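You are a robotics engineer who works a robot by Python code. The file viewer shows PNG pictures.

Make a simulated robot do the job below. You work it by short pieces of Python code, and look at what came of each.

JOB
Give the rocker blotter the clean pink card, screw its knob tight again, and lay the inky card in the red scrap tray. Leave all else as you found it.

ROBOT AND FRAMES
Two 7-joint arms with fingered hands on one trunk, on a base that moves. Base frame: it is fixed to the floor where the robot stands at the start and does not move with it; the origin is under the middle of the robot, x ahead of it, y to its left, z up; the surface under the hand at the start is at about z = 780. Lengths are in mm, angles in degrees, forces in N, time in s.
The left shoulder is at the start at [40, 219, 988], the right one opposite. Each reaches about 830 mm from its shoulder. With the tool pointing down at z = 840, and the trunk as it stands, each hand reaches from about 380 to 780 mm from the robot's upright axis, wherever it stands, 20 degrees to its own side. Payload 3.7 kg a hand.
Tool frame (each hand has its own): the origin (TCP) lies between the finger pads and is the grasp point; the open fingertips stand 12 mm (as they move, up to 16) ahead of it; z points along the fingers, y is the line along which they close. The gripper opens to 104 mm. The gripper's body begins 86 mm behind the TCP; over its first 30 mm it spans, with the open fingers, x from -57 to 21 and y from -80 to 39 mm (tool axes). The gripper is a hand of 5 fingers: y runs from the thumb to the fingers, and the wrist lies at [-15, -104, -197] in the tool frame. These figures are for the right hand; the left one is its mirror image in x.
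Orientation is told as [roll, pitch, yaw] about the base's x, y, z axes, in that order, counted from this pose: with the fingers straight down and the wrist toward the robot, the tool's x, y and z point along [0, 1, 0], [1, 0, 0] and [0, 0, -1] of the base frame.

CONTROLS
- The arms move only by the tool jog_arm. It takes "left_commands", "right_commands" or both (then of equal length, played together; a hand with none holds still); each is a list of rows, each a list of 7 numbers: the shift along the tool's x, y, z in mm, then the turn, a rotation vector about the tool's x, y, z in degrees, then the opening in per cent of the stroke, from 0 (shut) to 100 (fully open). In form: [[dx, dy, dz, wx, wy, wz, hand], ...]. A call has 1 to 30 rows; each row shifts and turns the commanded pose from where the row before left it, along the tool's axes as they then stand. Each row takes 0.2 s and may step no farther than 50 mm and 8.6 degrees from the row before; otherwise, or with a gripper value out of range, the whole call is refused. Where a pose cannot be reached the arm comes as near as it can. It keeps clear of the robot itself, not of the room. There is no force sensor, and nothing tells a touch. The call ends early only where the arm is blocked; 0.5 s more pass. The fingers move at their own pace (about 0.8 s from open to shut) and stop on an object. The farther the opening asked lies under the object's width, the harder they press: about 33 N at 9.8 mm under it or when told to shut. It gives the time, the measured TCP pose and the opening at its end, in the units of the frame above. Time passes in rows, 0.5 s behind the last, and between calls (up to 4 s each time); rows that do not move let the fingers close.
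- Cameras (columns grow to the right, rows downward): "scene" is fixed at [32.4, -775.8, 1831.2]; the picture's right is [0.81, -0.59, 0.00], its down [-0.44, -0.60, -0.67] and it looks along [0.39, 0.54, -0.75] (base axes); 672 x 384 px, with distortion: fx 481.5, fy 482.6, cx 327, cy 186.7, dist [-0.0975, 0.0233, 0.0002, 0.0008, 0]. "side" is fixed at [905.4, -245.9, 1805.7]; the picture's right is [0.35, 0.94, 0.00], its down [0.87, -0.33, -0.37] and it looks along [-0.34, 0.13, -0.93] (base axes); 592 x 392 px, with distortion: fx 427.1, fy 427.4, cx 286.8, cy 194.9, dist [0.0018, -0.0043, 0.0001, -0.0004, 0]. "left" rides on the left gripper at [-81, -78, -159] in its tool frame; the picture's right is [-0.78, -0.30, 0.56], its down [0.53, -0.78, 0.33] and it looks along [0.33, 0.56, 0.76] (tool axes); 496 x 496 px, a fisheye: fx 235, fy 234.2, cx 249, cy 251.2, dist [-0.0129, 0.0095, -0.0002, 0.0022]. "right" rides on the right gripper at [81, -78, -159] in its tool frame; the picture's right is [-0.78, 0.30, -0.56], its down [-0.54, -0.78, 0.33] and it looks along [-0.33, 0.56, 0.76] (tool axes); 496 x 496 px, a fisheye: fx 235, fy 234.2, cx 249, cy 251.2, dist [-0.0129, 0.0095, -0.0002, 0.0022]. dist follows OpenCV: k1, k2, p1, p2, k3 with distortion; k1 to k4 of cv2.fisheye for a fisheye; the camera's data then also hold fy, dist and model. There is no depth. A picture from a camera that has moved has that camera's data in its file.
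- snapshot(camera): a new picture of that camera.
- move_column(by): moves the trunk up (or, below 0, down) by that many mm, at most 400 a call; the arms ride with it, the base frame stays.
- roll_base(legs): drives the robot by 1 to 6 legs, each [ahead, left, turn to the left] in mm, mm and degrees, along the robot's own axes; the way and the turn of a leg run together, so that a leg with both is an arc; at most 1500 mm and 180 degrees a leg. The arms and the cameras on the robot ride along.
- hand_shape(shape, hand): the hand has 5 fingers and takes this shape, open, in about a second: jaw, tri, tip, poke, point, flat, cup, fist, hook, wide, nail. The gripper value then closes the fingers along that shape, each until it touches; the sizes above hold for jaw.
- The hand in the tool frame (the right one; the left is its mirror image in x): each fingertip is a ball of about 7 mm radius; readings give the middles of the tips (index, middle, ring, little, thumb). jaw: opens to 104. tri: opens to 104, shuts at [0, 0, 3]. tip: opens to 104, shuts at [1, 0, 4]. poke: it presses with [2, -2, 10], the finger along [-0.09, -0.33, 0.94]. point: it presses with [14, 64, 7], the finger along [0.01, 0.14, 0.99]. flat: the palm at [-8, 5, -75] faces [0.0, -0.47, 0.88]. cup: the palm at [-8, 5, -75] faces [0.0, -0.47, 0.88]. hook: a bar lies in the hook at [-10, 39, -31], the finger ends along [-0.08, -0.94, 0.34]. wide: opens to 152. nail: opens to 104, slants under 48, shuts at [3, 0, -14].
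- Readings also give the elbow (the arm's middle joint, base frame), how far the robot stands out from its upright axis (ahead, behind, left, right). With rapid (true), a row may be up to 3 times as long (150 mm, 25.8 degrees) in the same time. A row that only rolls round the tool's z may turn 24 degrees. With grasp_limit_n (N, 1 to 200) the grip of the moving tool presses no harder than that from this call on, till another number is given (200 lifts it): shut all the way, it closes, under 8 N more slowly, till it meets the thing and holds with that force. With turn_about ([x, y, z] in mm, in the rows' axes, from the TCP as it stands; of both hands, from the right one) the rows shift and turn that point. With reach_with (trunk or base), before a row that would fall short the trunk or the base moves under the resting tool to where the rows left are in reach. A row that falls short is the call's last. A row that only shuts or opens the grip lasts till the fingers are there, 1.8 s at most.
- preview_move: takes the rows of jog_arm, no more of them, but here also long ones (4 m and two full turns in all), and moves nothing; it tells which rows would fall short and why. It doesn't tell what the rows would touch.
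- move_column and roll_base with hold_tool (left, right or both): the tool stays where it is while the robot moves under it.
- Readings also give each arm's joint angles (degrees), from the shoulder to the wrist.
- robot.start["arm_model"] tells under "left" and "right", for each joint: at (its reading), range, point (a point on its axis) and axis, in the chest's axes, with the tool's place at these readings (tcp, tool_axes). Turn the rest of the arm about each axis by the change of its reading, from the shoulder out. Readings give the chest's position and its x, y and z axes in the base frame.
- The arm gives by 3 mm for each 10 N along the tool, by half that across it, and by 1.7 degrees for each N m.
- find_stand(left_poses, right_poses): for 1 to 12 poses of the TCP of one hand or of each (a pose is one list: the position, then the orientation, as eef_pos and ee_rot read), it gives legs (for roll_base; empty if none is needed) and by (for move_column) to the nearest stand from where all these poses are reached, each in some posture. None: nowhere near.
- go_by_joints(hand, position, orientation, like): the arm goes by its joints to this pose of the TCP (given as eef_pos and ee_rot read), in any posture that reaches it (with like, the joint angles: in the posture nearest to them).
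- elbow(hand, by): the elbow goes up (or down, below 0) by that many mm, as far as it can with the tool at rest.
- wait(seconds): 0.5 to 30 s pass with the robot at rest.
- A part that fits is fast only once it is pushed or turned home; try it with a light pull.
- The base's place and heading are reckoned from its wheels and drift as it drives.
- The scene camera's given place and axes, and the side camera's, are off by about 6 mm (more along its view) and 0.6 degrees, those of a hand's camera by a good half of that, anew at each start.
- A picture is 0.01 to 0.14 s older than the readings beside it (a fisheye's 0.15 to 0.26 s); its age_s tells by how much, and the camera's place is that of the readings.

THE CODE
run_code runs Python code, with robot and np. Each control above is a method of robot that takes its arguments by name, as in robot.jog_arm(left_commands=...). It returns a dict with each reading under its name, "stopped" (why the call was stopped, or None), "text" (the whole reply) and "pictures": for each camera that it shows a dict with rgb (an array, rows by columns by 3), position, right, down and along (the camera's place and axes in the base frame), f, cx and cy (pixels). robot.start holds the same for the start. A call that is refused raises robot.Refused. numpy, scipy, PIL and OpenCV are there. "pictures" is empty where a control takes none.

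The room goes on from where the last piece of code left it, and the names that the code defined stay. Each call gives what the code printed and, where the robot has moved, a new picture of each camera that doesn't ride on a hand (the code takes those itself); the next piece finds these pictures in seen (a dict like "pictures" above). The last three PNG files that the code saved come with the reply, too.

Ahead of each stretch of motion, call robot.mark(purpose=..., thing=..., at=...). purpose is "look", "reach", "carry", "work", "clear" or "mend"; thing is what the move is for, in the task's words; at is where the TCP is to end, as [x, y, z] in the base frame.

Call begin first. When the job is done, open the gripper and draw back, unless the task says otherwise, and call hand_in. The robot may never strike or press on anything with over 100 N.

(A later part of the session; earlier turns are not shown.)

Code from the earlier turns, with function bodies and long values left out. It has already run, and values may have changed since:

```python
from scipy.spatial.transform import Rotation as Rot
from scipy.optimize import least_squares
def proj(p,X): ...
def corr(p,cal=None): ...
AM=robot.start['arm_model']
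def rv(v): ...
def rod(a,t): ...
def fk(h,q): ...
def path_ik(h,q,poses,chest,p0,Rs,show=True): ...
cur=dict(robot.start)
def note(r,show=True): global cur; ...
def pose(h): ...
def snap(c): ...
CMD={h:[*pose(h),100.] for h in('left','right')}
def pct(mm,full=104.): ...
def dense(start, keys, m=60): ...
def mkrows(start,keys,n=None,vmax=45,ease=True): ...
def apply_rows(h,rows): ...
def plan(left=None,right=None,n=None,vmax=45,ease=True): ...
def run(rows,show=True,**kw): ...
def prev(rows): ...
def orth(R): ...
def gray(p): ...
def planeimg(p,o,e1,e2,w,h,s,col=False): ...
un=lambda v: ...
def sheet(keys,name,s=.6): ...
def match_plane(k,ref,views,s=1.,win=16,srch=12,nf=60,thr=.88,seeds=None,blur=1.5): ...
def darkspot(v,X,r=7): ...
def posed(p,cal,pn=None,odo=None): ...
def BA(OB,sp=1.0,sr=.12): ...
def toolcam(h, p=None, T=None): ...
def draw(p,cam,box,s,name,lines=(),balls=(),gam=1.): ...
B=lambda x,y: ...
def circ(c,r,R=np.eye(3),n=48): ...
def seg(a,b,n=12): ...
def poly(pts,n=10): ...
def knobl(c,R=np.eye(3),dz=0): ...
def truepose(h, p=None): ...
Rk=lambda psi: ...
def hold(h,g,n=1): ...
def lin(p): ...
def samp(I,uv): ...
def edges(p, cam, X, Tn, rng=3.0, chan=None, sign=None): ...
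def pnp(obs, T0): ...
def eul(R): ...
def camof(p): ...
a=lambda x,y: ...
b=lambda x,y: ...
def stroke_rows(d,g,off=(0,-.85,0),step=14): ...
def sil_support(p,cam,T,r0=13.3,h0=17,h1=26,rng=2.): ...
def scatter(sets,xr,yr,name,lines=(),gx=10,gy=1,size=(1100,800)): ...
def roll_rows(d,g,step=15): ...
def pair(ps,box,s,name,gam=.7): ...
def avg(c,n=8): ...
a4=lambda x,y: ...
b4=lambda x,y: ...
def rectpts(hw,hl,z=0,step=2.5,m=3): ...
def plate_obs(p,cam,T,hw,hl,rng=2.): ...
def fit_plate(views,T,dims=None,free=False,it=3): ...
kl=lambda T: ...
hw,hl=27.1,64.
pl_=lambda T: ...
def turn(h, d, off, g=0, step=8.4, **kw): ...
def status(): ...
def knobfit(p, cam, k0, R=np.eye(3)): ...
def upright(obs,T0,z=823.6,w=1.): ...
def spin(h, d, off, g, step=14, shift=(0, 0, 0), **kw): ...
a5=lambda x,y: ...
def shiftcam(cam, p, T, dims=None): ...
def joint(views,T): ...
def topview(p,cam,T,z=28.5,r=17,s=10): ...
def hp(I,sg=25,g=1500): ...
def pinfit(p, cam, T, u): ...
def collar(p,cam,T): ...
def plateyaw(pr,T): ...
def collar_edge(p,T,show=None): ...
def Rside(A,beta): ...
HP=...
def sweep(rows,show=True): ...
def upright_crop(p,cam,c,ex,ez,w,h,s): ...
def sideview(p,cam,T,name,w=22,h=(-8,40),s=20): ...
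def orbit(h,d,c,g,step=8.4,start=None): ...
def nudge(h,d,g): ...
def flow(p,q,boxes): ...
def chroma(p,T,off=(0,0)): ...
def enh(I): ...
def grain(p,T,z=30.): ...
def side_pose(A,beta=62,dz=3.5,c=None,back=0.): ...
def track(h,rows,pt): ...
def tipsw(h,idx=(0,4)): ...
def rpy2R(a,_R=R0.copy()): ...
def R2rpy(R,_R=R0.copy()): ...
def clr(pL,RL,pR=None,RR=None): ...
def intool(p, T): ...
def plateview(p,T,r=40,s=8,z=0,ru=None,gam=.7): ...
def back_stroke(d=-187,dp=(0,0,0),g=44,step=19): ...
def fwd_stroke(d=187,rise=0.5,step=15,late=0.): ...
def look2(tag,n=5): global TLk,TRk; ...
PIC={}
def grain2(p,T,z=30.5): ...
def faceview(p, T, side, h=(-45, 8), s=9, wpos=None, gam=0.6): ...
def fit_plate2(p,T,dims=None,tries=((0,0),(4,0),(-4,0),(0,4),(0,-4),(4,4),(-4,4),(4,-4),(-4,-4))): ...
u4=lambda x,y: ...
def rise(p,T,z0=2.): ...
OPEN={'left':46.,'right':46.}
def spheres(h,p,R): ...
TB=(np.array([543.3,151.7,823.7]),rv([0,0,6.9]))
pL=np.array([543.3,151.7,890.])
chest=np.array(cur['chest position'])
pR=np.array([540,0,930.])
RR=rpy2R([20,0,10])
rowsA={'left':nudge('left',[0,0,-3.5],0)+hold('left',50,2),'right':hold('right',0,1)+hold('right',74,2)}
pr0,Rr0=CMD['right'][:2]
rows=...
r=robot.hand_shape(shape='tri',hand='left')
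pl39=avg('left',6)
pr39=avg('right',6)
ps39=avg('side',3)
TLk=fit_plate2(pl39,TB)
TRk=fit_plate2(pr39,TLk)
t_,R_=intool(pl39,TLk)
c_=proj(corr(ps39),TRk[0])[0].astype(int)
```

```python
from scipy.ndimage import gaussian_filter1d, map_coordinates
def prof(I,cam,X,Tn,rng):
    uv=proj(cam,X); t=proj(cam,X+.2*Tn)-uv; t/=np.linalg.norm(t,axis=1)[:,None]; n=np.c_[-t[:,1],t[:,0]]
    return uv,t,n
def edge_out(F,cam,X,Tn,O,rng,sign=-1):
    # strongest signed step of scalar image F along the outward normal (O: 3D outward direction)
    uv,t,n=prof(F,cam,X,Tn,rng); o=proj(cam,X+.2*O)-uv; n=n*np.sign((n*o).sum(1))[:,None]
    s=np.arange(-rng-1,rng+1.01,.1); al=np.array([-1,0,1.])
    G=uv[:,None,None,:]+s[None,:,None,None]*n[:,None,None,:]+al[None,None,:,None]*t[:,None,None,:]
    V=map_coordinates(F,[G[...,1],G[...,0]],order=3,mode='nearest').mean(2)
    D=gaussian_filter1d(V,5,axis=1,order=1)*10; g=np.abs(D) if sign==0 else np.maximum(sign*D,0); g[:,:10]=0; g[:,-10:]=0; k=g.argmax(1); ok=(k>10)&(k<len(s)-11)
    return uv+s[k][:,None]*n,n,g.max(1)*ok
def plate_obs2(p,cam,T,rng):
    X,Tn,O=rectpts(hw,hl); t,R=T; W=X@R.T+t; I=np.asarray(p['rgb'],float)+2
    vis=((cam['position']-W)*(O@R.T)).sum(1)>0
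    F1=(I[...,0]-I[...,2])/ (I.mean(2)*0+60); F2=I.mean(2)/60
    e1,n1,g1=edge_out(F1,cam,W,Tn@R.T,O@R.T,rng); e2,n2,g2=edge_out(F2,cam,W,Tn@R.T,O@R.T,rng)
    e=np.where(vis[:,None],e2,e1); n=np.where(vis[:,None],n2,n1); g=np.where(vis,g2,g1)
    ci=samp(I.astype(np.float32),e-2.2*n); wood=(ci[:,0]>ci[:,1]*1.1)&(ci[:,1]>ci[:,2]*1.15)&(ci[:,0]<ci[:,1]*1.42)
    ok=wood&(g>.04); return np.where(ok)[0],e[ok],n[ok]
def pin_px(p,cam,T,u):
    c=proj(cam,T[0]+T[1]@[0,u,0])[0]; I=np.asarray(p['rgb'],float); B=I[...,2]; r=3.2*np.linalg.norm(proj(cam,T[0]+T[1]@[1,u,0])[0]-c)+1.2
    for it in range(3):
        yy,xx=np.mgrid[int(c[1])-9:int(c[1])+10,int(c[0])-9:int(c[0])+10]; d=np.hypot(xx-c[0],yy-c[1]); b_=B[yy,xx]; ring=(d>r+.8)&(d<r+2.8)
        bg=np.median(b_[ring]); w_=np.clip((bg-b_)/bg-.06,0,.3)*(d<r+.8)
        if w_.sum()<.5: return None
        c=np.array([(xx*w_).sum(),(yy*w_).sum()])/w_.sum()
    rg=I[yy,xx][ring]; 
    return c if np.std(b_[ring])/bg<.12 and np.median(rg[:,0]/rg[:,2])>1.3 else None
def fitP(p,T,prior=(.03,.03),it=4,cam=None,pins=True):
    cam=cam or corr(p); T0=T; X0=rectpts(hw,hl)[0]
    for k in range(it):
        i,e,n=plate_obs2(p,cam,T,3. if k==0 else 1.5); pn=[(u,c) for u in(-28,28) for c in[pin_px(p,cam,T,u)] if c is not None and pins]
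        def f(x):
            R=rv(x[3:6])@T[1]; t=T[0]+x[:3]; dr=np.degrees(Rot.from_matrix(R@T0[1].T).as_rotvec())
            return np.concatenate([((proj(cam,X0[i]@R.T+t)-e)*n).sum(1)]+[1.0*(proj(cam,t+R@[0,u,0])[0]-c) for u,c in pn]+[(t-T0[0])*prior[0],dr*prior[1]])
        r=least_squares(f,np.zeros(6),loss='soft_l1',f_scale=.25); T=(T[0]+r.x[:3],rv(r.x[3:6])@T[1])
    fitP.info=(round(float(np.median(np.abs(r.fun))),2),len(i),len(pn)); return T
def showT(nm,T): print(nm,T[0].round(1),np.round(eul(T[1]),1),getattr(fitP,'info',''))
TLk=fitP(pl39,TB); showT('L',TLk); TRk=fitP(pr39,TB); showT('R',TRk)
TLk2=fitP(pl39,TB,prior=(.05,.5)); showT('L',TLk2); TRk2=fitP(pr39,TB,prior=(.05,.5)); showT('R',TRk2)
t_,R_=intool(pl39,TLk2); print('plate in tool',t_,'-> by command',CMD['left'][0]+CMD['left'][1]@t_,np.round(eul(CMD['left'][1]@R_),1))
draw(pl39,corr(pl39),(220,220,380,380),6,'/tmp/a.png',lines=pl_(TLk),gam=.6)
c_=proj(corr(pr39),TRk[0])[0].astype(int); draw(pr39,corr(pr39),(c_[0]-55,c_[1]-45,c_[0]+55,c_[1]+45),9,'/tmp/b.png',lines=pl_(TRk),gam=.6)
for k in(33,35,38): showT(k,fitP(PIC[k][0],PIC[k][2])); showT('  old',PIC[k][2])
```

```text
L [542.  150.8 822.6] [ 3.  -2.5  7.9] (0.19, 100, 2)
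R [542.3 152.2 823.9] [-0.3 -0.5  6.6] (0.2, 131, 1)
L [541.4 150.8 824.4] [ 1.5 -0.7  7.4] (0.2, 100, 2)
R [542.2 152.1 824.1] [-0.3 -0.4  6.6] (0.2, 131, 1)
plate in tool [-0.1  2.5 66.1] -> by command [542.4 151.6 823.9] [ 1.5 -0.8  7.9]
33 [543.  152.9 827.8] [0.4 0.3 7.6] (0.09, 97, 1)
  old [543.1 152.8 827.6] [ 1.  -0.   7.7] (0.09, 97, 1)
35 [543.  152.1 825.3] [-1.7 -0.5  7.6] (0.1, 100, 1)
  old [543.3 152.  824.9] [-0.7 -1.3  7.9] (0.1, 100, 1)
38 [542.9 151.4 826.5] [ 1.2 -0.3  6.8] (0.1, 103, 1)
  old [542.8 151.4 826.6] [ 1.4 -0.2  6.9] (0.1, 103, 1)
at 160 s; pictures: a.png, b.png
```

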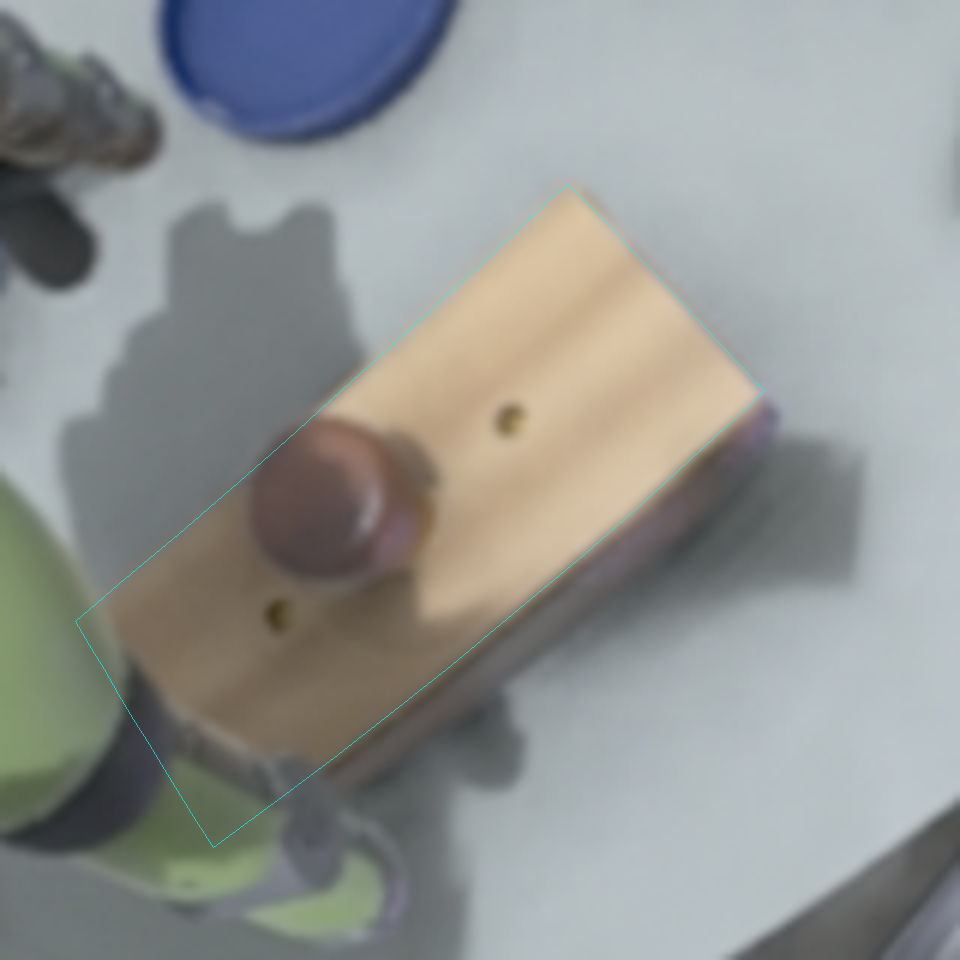

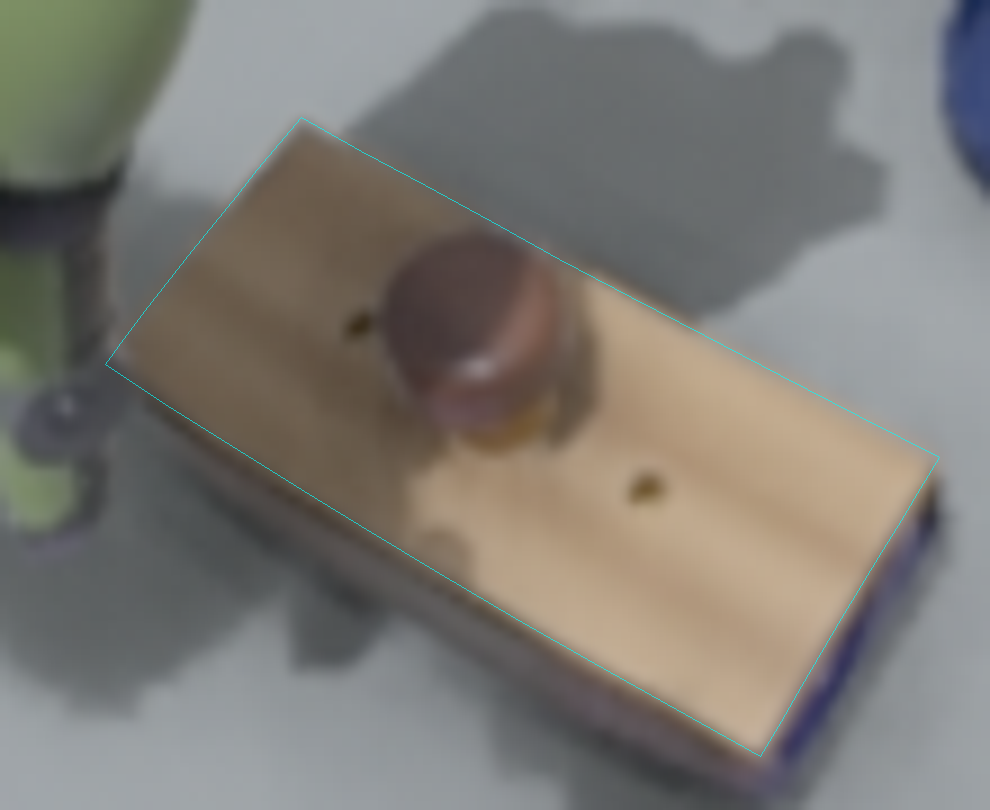

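```python
pG=np.array([542.8,151.7,822.3]); RG=Rk(7.2)
robot.mark(purpose='reach',thing='rocker blotter (top plate)',at=pG.tolist())
rows=plan(left=[(pG+[0,0,32],Rk(5),78),(pG,RG,66)],n=5,vmax=25)
OPEN.update(left=75,right=92); sweep(rows)
run(rows); status()
pl40=avg('left',5); pr40=avg('right',5)
TLk=fitP(pl40,TRk2,prior=(.05,.3)); showT('L',TLk); TRk=fitP(pr40,TRk2,prior=(.05,.3)); showT('R',TRk)
t_,R_=intool(pl40,TLk); print('plate in tool',t_,np.round(eul(CMD['left'][1]@R_),1))
tips=tipsw('left',(0,1,4)); print([(TRk[1].T@(t-TRk[0])).round(1) for t in tips])
B=[(tips[0],6.3),(tips[1],6.3),(tips[2],7.7)]
draw(pl40,corr(pl40),(170,190,370,390),5,'/tmp/a.png',lines=pl_(TLk),balls=B,gam=.6)
c_=proj(corr(pr40),TRk[0])[0].astype(int); draw(pr40,corr(pr40),(c_[0]-55,c_[1]-55,c_[0]+55,c_[1]+45),9,'/tmp/b.png',lines=pl_(TRk),balls=B,gam=.6);
```

```text
closest hands (48.5, 0, 'cam', 'cam')
{('left', 'cam'): (970, 4, [470.0, 58.0, 992.0]), ('left', 'wrist'): (971, 4, [438.0, 154.0, 1019.0]), ('left', 'palm'): (885, 4, [531.0, 165.0, 927.0]), ('left', 'litmcp'): (880, 4, [567.0, 202.0, 892.0])}
t 161.1 stopped: None
  left [543.2, 151.2, 824.7] [0.0, 0.1, 6.8] open 68.8 q [ 124.   13. -128.  126.   66.  -65.  125.]
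  right [541.4, 0.1, 932.6] [20.0, -0.1, 9.9] open 90.7 q [  73.   53.  -54.  132. -110.   82. -110.]
  err left [ 0.4 -0.5  2.4] [-0.   0.1 -0.4]
 t 161.1 psi 6.8 Lerr [ 0.4 -0.5  2.4] [-0.   0.1 -0.4] Rerr [1.4 0.1 2.6] [ 0.  -0.1 -0.1]
    L [[-8.0, 42.0, 3.7], [8.9, 42.0, 4.4], [24.6, -7.2, -54.1], [0.0, -42.3, 2.3]] R [[8.0, 54.6, 2.8], [-9.2, 53.8, 4.2], [-0.2, -54.7, 1.6]]
L [541.2 151.  824.1] [1.2 0.7 7.5] (0.2, 77, 1)
R [542.4 152.6 822.9] [-0.5 -0.8  6.3] (0.1, 74, 1)
plate in tool [ 1.1 -0.4 -0.8] [1.4 0.4 8. ]
[array([42.6, -9.1, -2.6]), array([42.5,  7.8, -3.2]), array([-41.7,  -1.8,   0.2])]
at 161 s; pictures: scene, side, a.png, b.png
```

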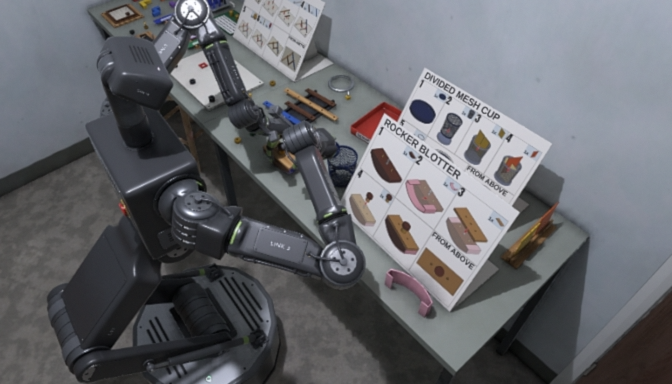

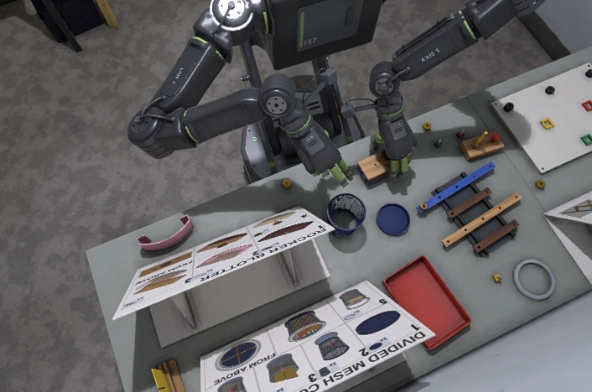

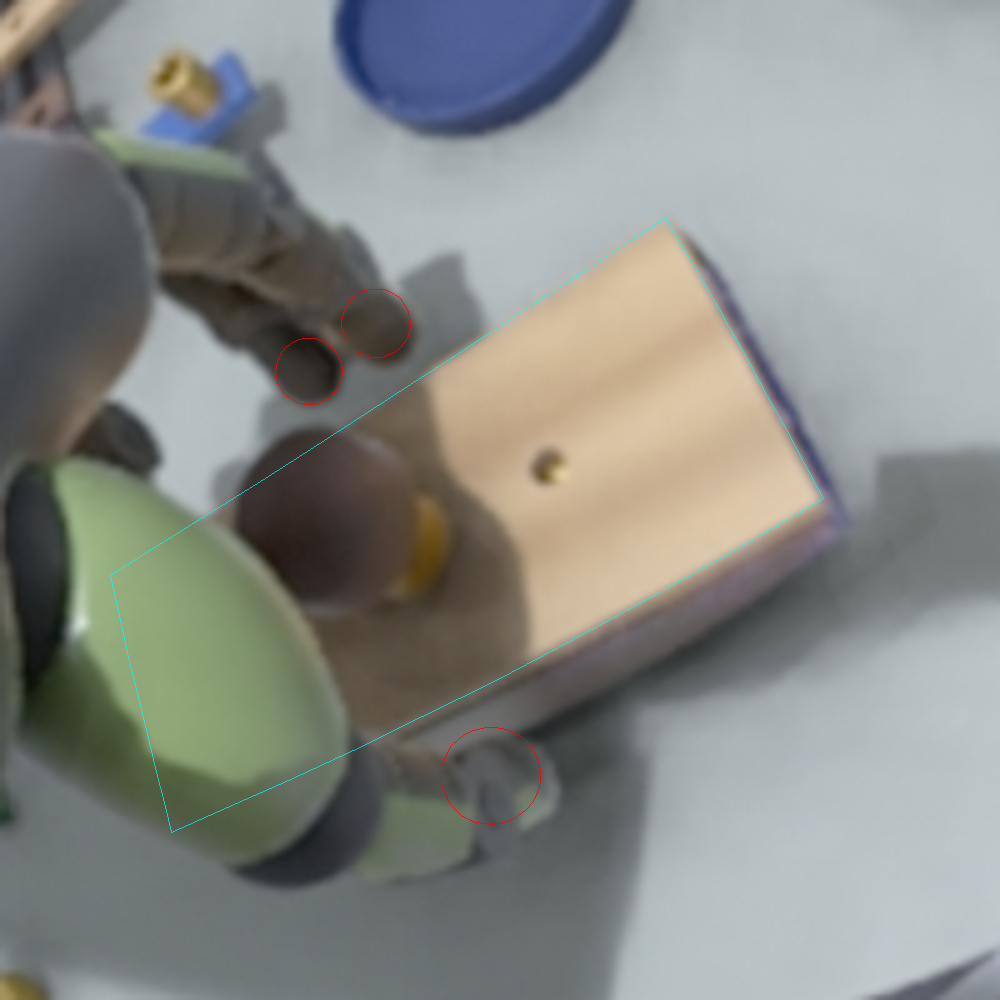

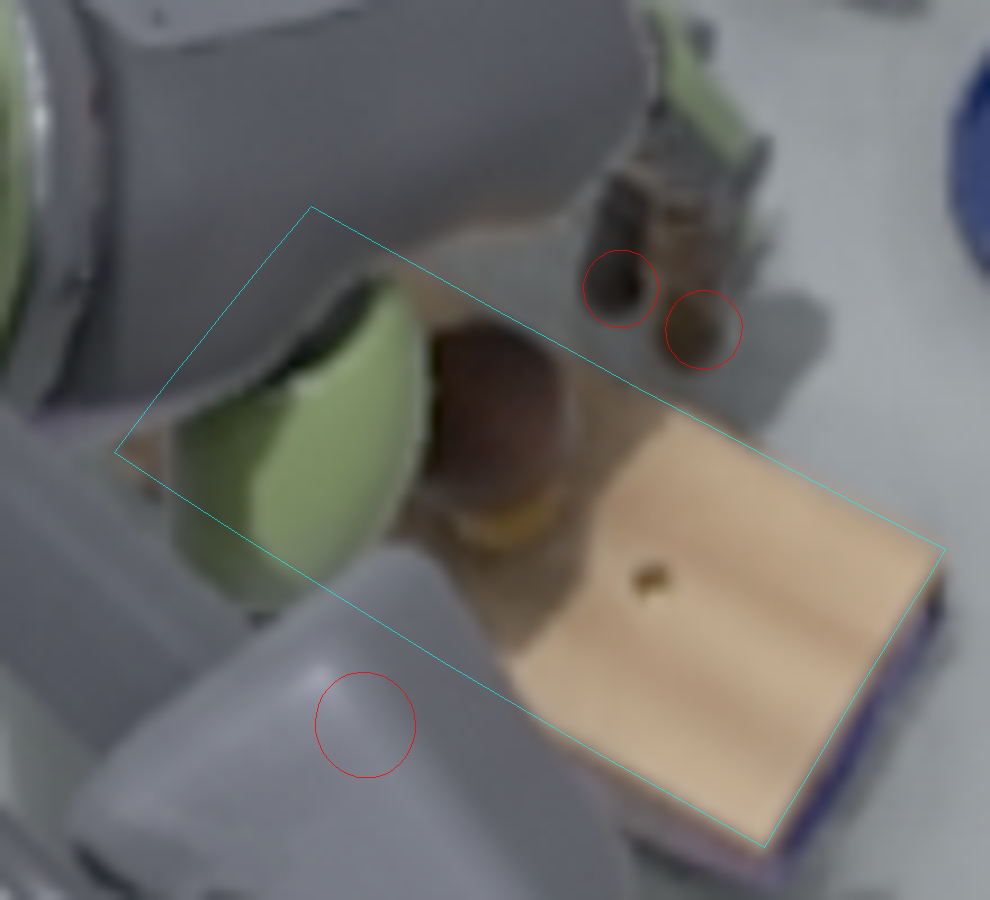

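```python
robot.mark(purpose='reach',thing='rocker blotter (top plate)',at=(CMD['left'][0]+[0,0,-1.5]).tolist())
run({'left':[[.8,0,1.5,0,0,0,58.]]+hold('left',0,1)},show=False,grasp_limit_n=20); status()
pl41=avg('left',5); pr41=avg('right',5)
TLk=fitP(pl41,TLk,prior=(.05,.1)); showT('L',TLk); TRk=fitP(pr41,TRk,prior=(.05,.1)); showT('R',TRk)
t_,R_=intool(pl41,TLk); print('plate in tool',t_,np.round(eul(CMD['left'][1]@R_),1))
pair([pl40,pl41],(200,220,360,370),4,'/tmp/a.png',gam=.6)
c_=proj(corr(pr41),TRk[0])[0].astype(int); pair([pr40,pr41],(c_[0]-35,c_[1]-45,c_[0]+55,c_[1]+45),8,'/tmp/b.png',gam=.6)
```

```text
t 162.6 psi 6.8 Lerr [-0.1 -0.2  1.2] [-0.   0.1 -0.4] Rerr [1.7 0.3 1.2] [ 0.  -0.1 -0.1]
    L [[-7.5, 30.6, 4.1], [9.4, 32.6, 2.9], [25.6, -6.9, -60.3], [0.2, -31.9, 2.4]] R [[8.0, 54.6, 2.8], [-9.2, 53.8, 4.2], [-0.2, -54.7, 1.6]]
L [541.6 151.5 824.9] [1.2 1.7 7.3] (0.1, 73, 1)
R [543.7 153.  820. ] [-0.9 -2.3  6.3] (0.1, 80, 1)
plate in tool [-0.3  0.  -3.7] [1.2 1.5 7.8]
at 163 s; pictures: scene, side, a.png, b.png
```

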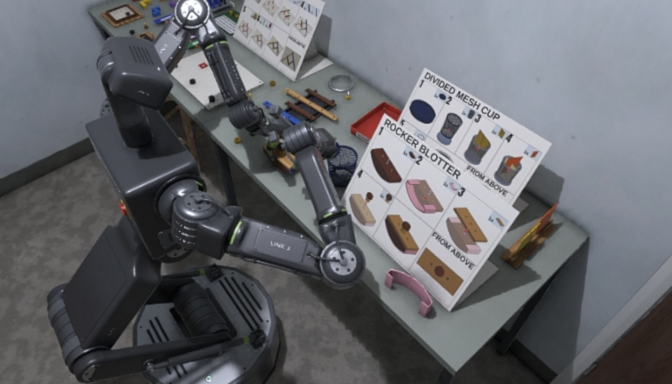

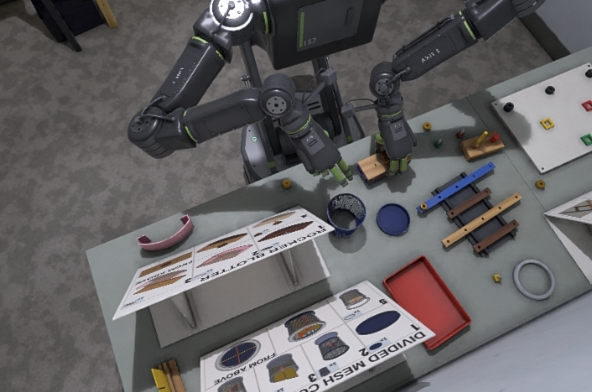

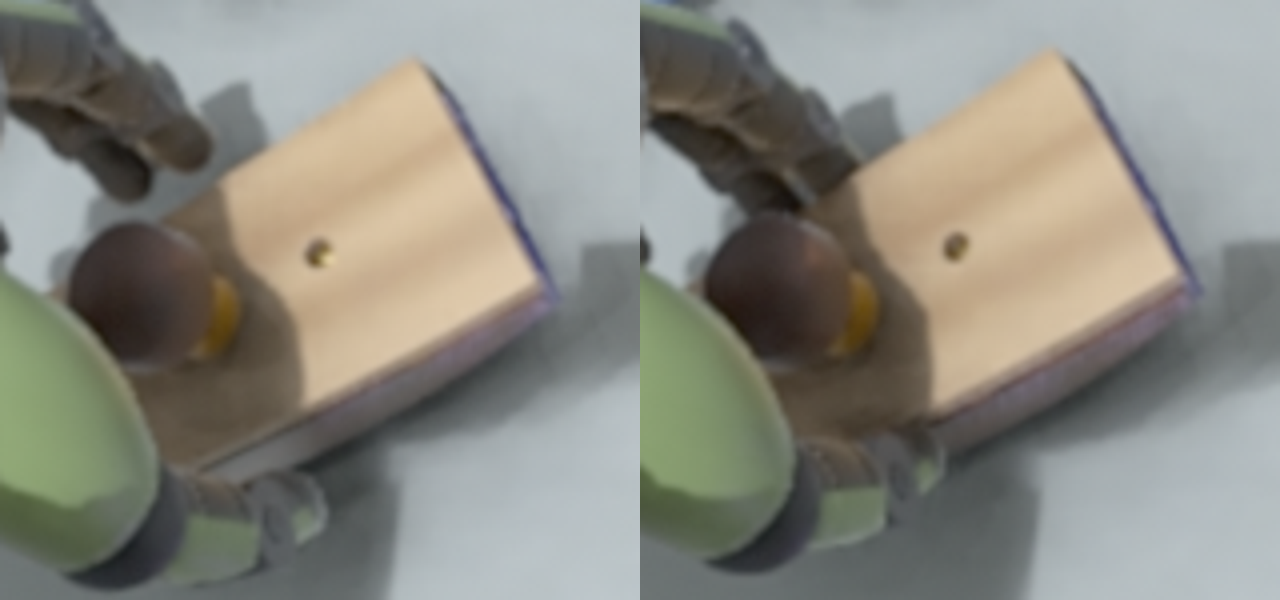

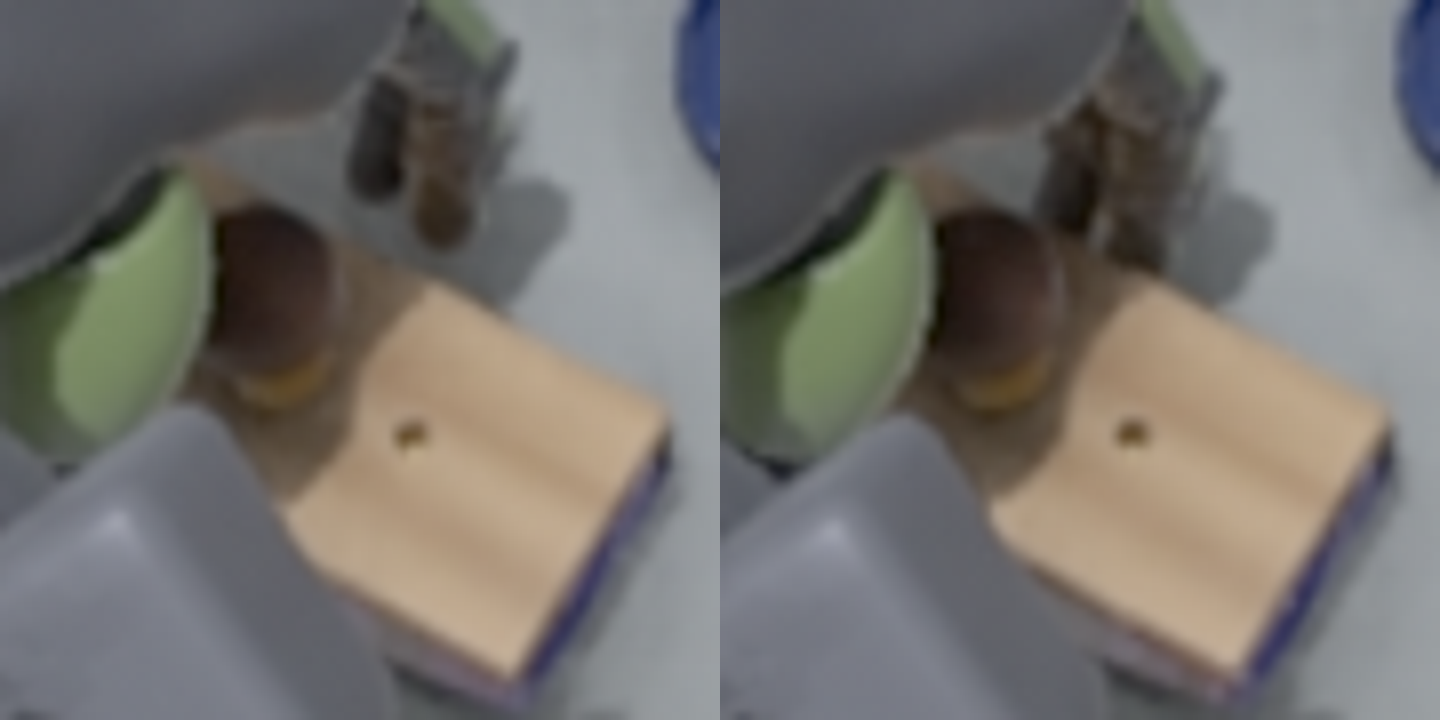

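```python
robot.mark(purpose='work',thing='rocker blotter',at=(CMD['left'][0]+[0,0,.5]).tolist())
rr=roll_rows(-86,0,11)
for v in rr: v[2]=-.6/len(rr)
OPEN.update(left=54); sweep({'left':rr})
run({'left':rr},show=False); status(); print(np.round(cur['left_joint angles']))
pl42=avg('left',5); pr42=avg('right',5); ps42=avg('side',3)
Tg=(TLk[0]+[0,0,.6],rv([0,0,-86])@rv([0,0,7]))
TLk=fitP(pl42,Tg,prior=(.05,.1)); showT('L',TLk); TRk=fitP(pr42,Tg,prior=(.05,.1)); showT('R',TRk)
t_,R_=intool(pl42,TLk); print('plate in tool',t_,np.round(eul(CMD['left'][1]@R_),1))
pair([pl41,pl42],(200,220,360,370),4,'/tmp/a.png',gam=.6)
c_=proj(corr(pr42),TRk[0])[0].astype(int); draw(pr42,corr(pr42),(c_[0]-60,c_[1]-60,c_[0]+60,c_[1]+60),8,'/tmp/b.png',gam=.6)
c_=proj(corr(ps42),TRk[0])[0].astype(int); draw(ps42,corr(ps42),(c_[0]-45,c_[1]-35,c_[0]+45,c_[1]+35),10,'/tmp/c.png',gam=.6);
```

```text
closest hands (59.3, 0, 'cam', 'thumbmcp')
{('left', 'cam'): (969, 0, [461.0, 66.0, 991.0]), ('left', 'wrist'): (970, 0, [438.0, 164.0, 1018.0]), ('left', 'palm'): (884, 0, [532.0, 167.0, 926.0]), ('left', 'litmcp'): (879, 0, [571.0, 200.0, 891.0])}
 t 164.7 psi -78.7 Lerr [1.6 0.7 2.1] [-0.3  0.1  0.1] Rerr [2.2 0.4 1.7] [-0.1 -0.1 -0. ]
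    L [[-9.4, 31.0, 3.9], [9.1, 31.5, 4.1], [24.8, -4.1, -65.9], [0.2, -31.9, 2.4]] R [[8.0, 54.6, 2.8], [-9.2, 53.8, 4.2], [-0.2, -54.7, 1.6]]
[ 108.   39. -116.  113.  107.  -35.  -15.]
L [542.1 152.6 826.7] [  1.8   1.1 -77.3] (0.1, 69, 1)
R [542.  153.1 827.7] [  2.2  -0.8 -75.8] (0.1, 64, 1)
plate in tool [-0.3 -1.  -3.7] [  2.1   1.3 -77.4]
at 165 s; pictures: scene, side, a.png, b.png, c.png
```

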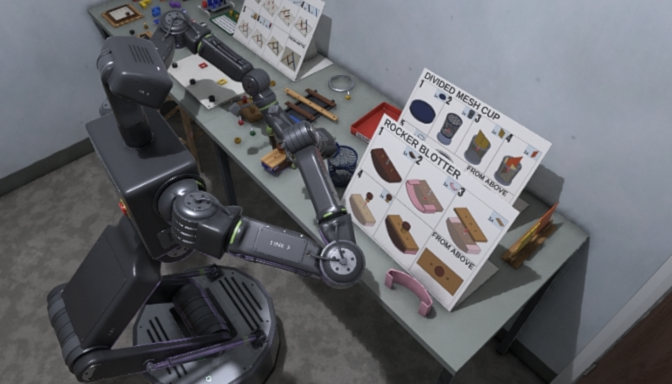

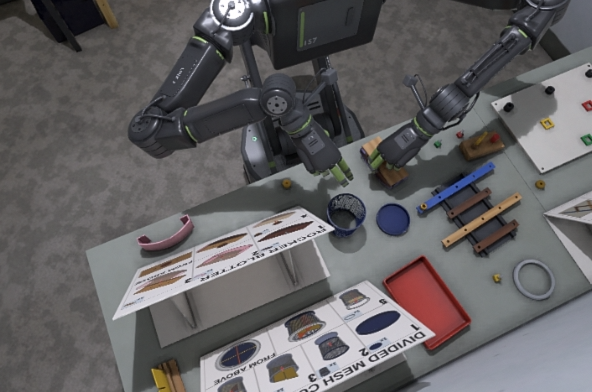

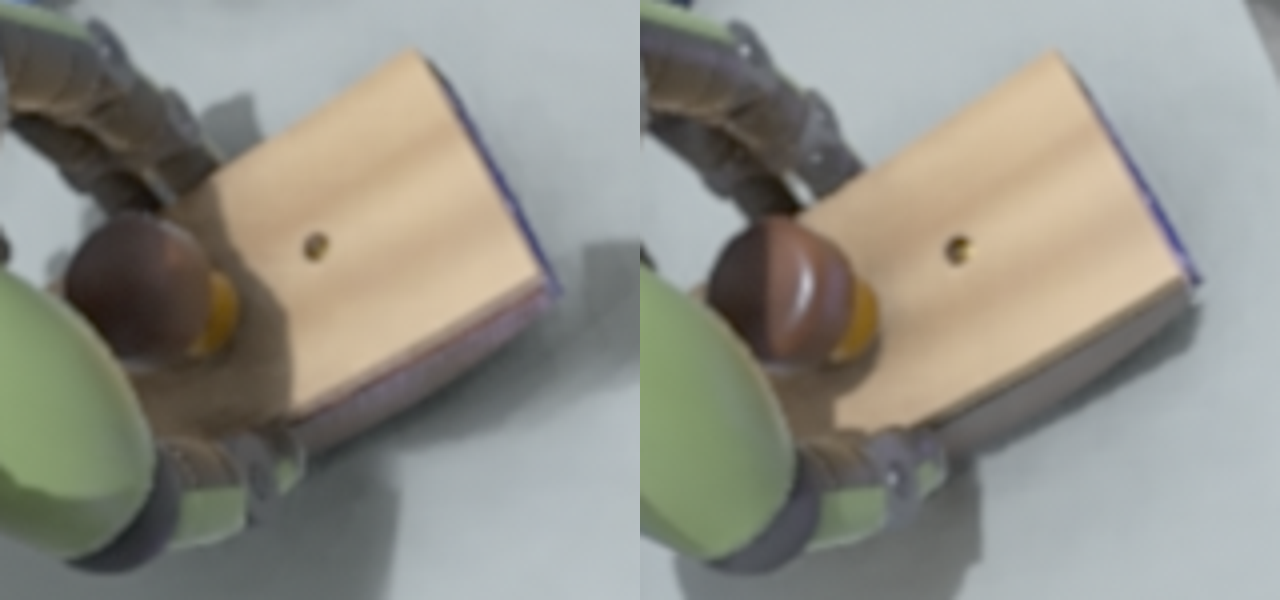

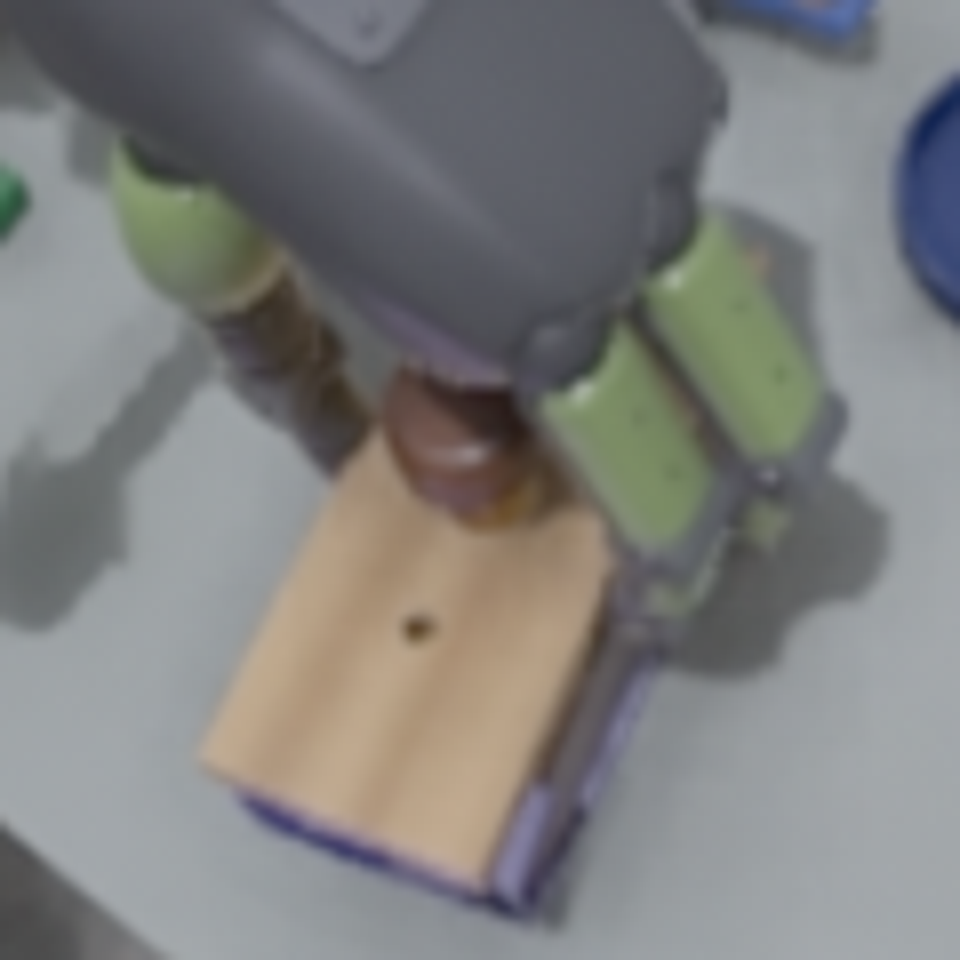

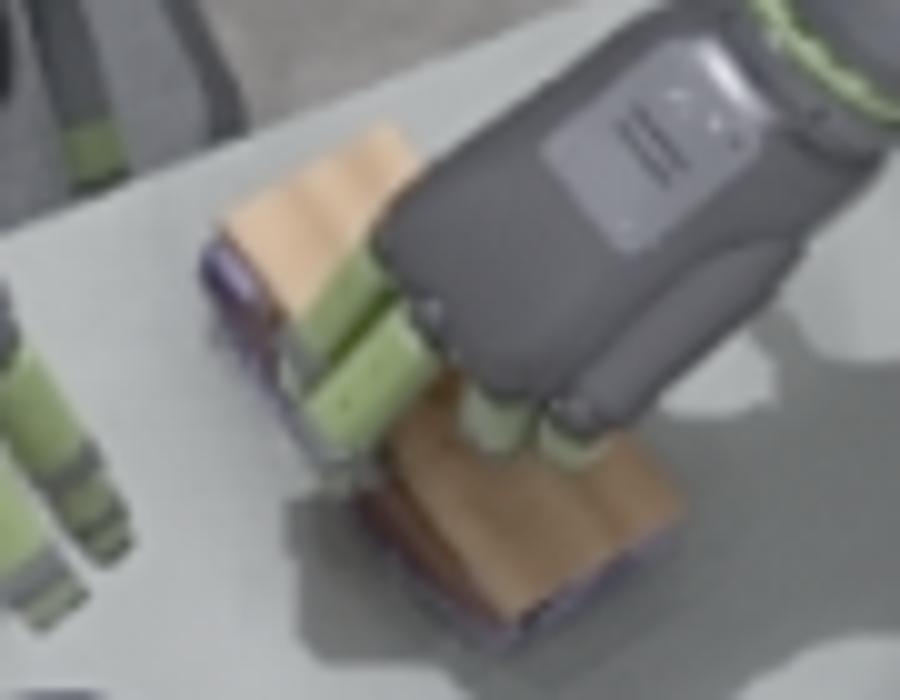

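```python
ew=rv([0,0,-77.6])@np.array([1,0,0.])
robot.mark(purpose='work',thing='inky card (slide the blotter out of it)',at=(CMD['left'][0]-ew*62).tolist())
rr=[nudge('left',-ew*s+[0,0,dz],0)[0] for s,dz in[(3,-.7),(7,0),(8,0),(6,0)]]
run({'left':rr},show=False); status()
pl43=avg('left',4); pr43=avg('right',4); ps43=avg('side',3)
Tg=(TLk[0]-ew*24,TLk[1]); TLk=fitP(pl43,Tg,prior=(.05,.1)); showT('L',TLk)
t_,R_=intool(pl43,TLk); print('plate in tool',t_,np.round(eul(CMD['left'][1]@R_),1))
pair([pl42,pl43],(200,200,360,370),4,'/tmp/a.png',gam=.6)
c_=proj(corr(pr42),TRk[0])[0].astype(int); pair([pr42,pr43],(c_[0]-70,c_[1]-60,c_[0]+50,c_[1]+60),6,'/tmp/b.png',gam=.6)
c_=proj(corr(ps42),TRk[0])[0].astype(int); pair([ps42,ps43],(c_[0]-35,c_[1]-35,c_[0]+45,c_[1]+35),9,'/tmp/c.png',gam=.6);
```

```text
t 165.8 psi -79.2 Lerr [1.3 0.8 2.1] [-0.2  0.2 -0.4] Rerr [1.8 0.5 1.8] [-0.1 -0.1 -0. ]
    L [[-9.4, 31.0, 3.9], [9.1, 31.5, 4.1], [24.8, -4.1, -65.9], [0.2, -31.9, 2.4]] R [[8.0, 54.6, 2.8], [-9.2, 53.8, 4.2], [-0.2, -54.7, 1.6]]
L [535.5 176.4 825.5] [ -0.2   1.5 -79.3] (0.1, 71, 1)
plate in tool [-0.6 -0.6 -3.1] [ -0.    1.7 -78.8]
at 166 s; pictures: scene, side, a.png, b.png, c.png
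```

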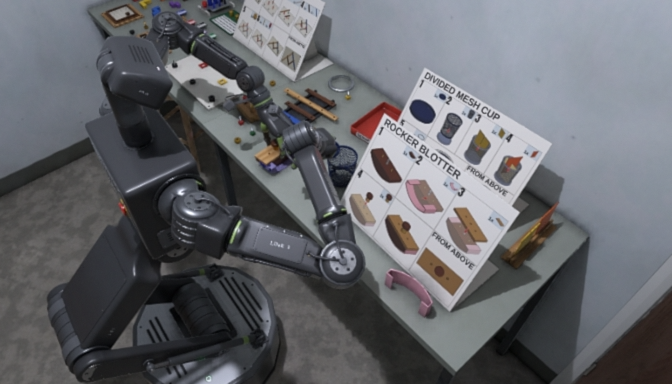

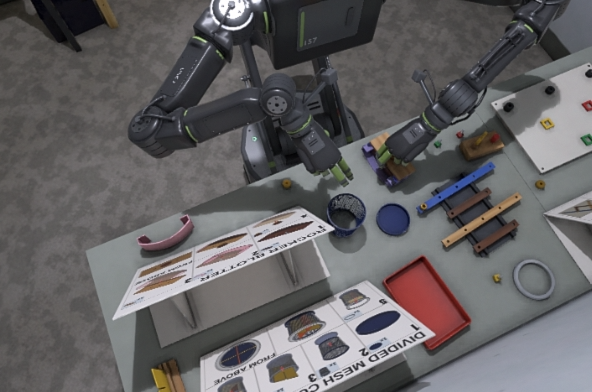

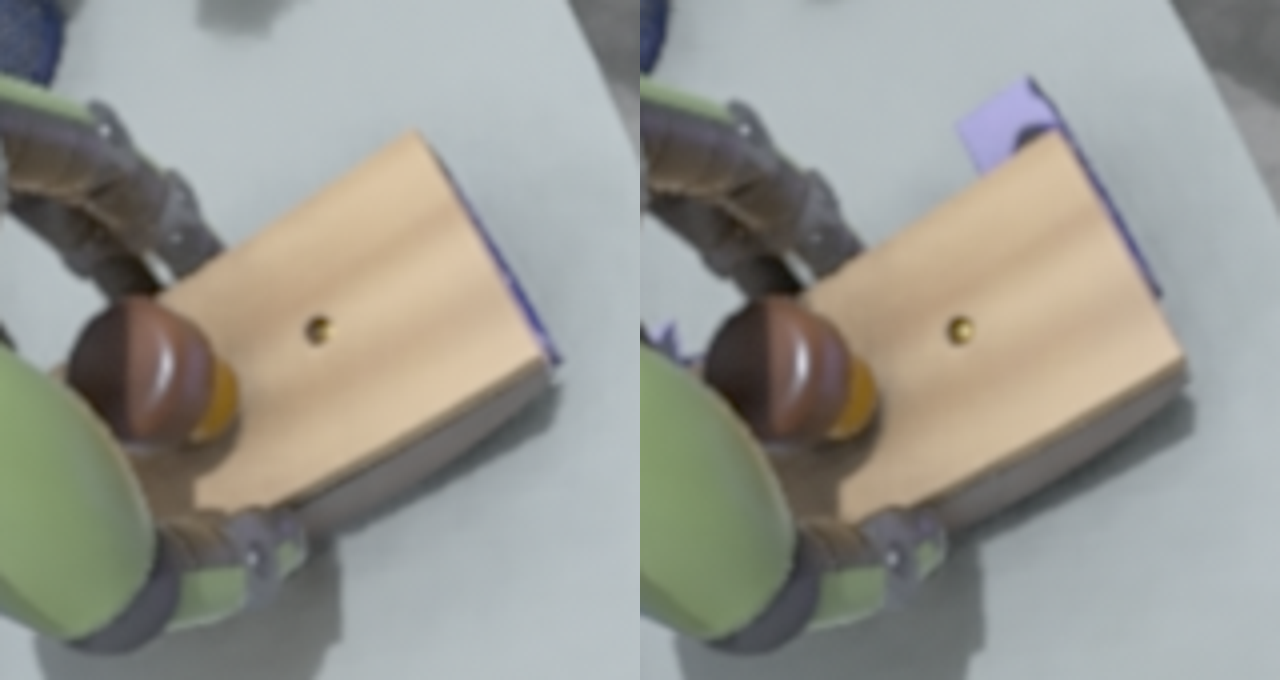

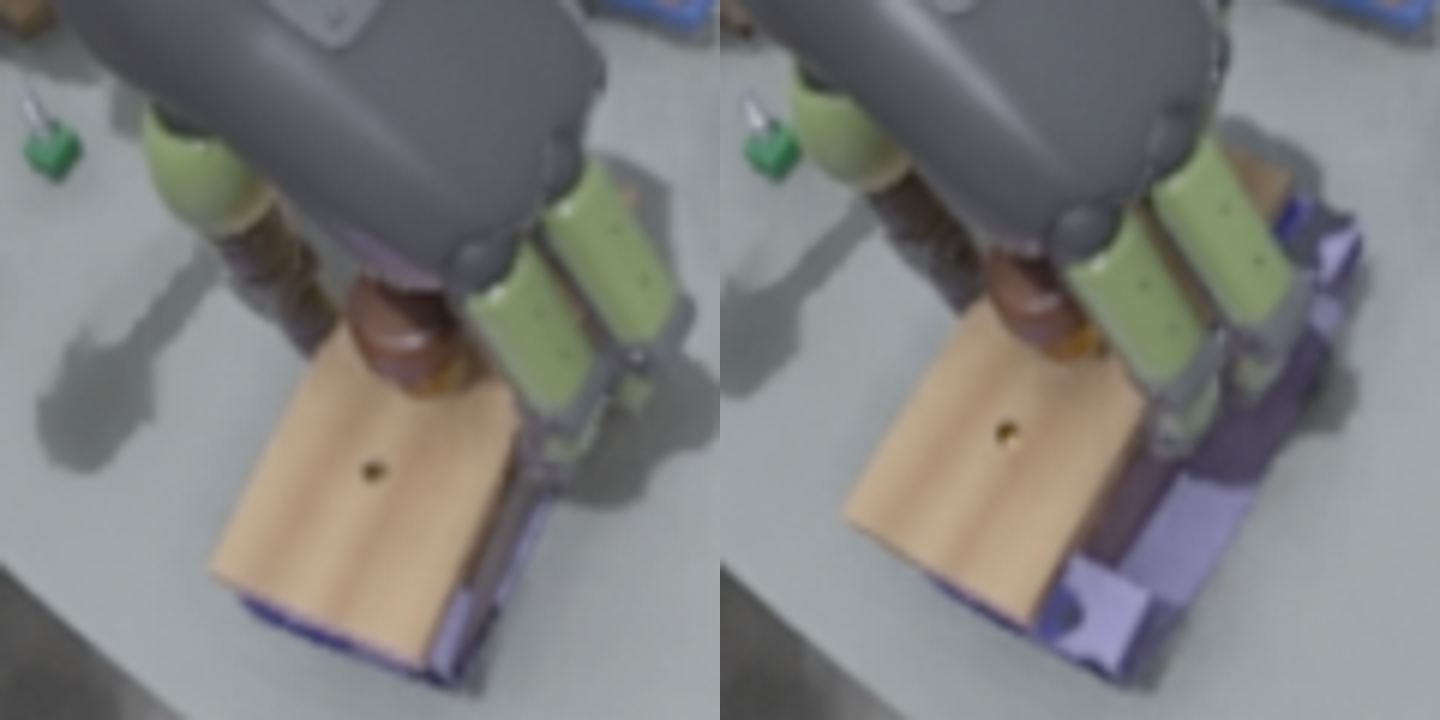

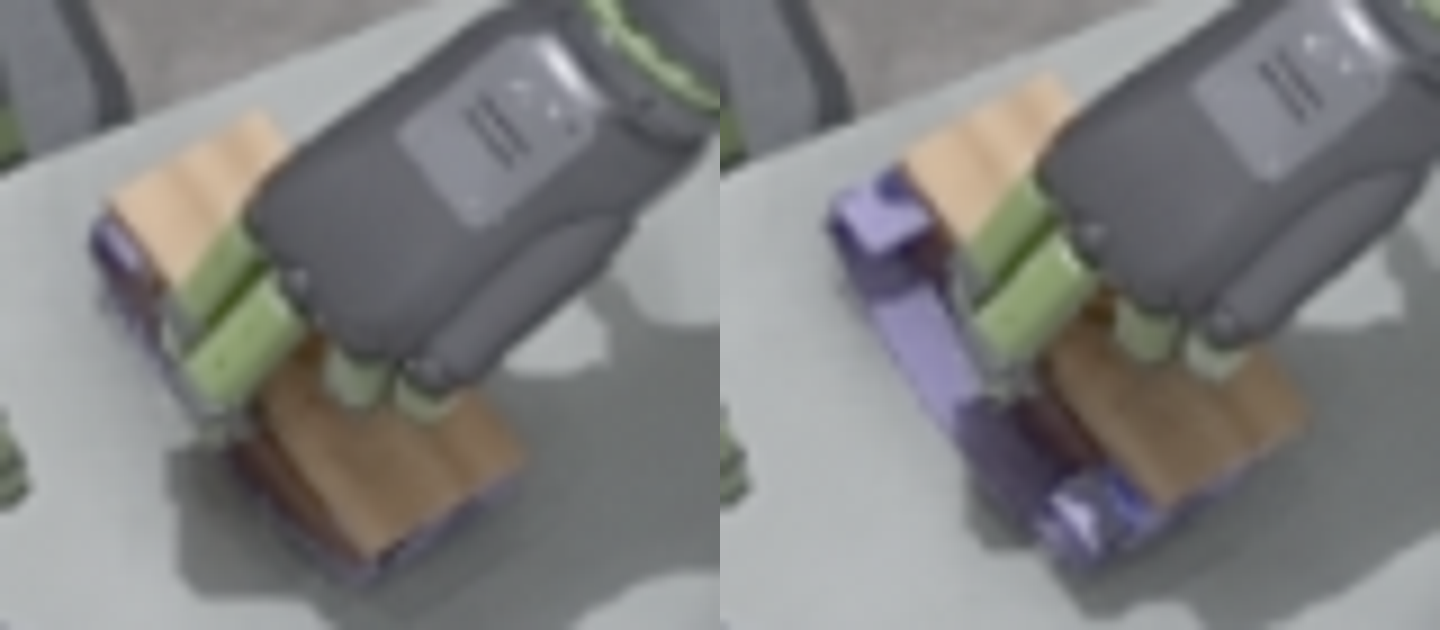

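```python
ew=rv([0,0,-78.8])@np.array([1,0,0.])
rr=[nudge('left',-ew*s+[0,0,dz],0)[0] for s,dz in[(4,0),(8,0),(9,0),(9,.2),(8,.3),(4,0)]]
run({'left':rr},show=False); status()
pl44=avg('left',4); pr44=avg('right',6); ps44=avg('side',3)
Tg=(TLk[0]-ew*42,TLk[1]); TLk=fitP(pl44,Tg,prior=(.05,.1)); showT('L',TLk)
t_,R_=intool(pl44,TLk); print('plate in tool',t_,np.round(eul(CMD['left'][1]@R_),1))
pair([pl43,pl44],(180,170,360,370),4,'/tmp/a.png',gam=.6)
c_=proj(corr(pr42),TRk[0])[0].astype(int); print(c_); draw(pr44,corr(pr44),(c_[0]-80,c_[1]-70,c_[0]+40,c_[1]+50),8,'/tmp/b.png',gam=.6)
c_=proj(corr(ps42),TRk[0])[0].astype(int); pair([ps43,ps44],(c_[0]-35,c_[1]-35,c_[0]+45,c_[1]+35),9,'/tmp/c.png',gam=.6);
```

```text
t 167.5 psi -79.2 Lerr [0.9 2.6 2.6] [-0.3  0.3 -0.4] Rerr [1.8 0.5 1.7] [-0.1 -0.1 -0. ]
    L [[-9.4, 31.0, 3.9], [9.1, 31.5, 4.1], [24.8, -4.1, -65.9], [0.2, -31.9, 2.4]] R [[8.0, 54.6, 2.8], [-9.2, 53.8, 4.2], [-0.2, -54.7, 1.6]]
L [528.3 219.6 826.6] [  0.1   2.  -79.1] (0.1, 70, 1)
plate in tool [-0.7 -1.  -4. ] [  0.3   2.2 -78.7]
[130 256]
at 168 s; pictures: scene, side, a.png, b.png, c.png
```

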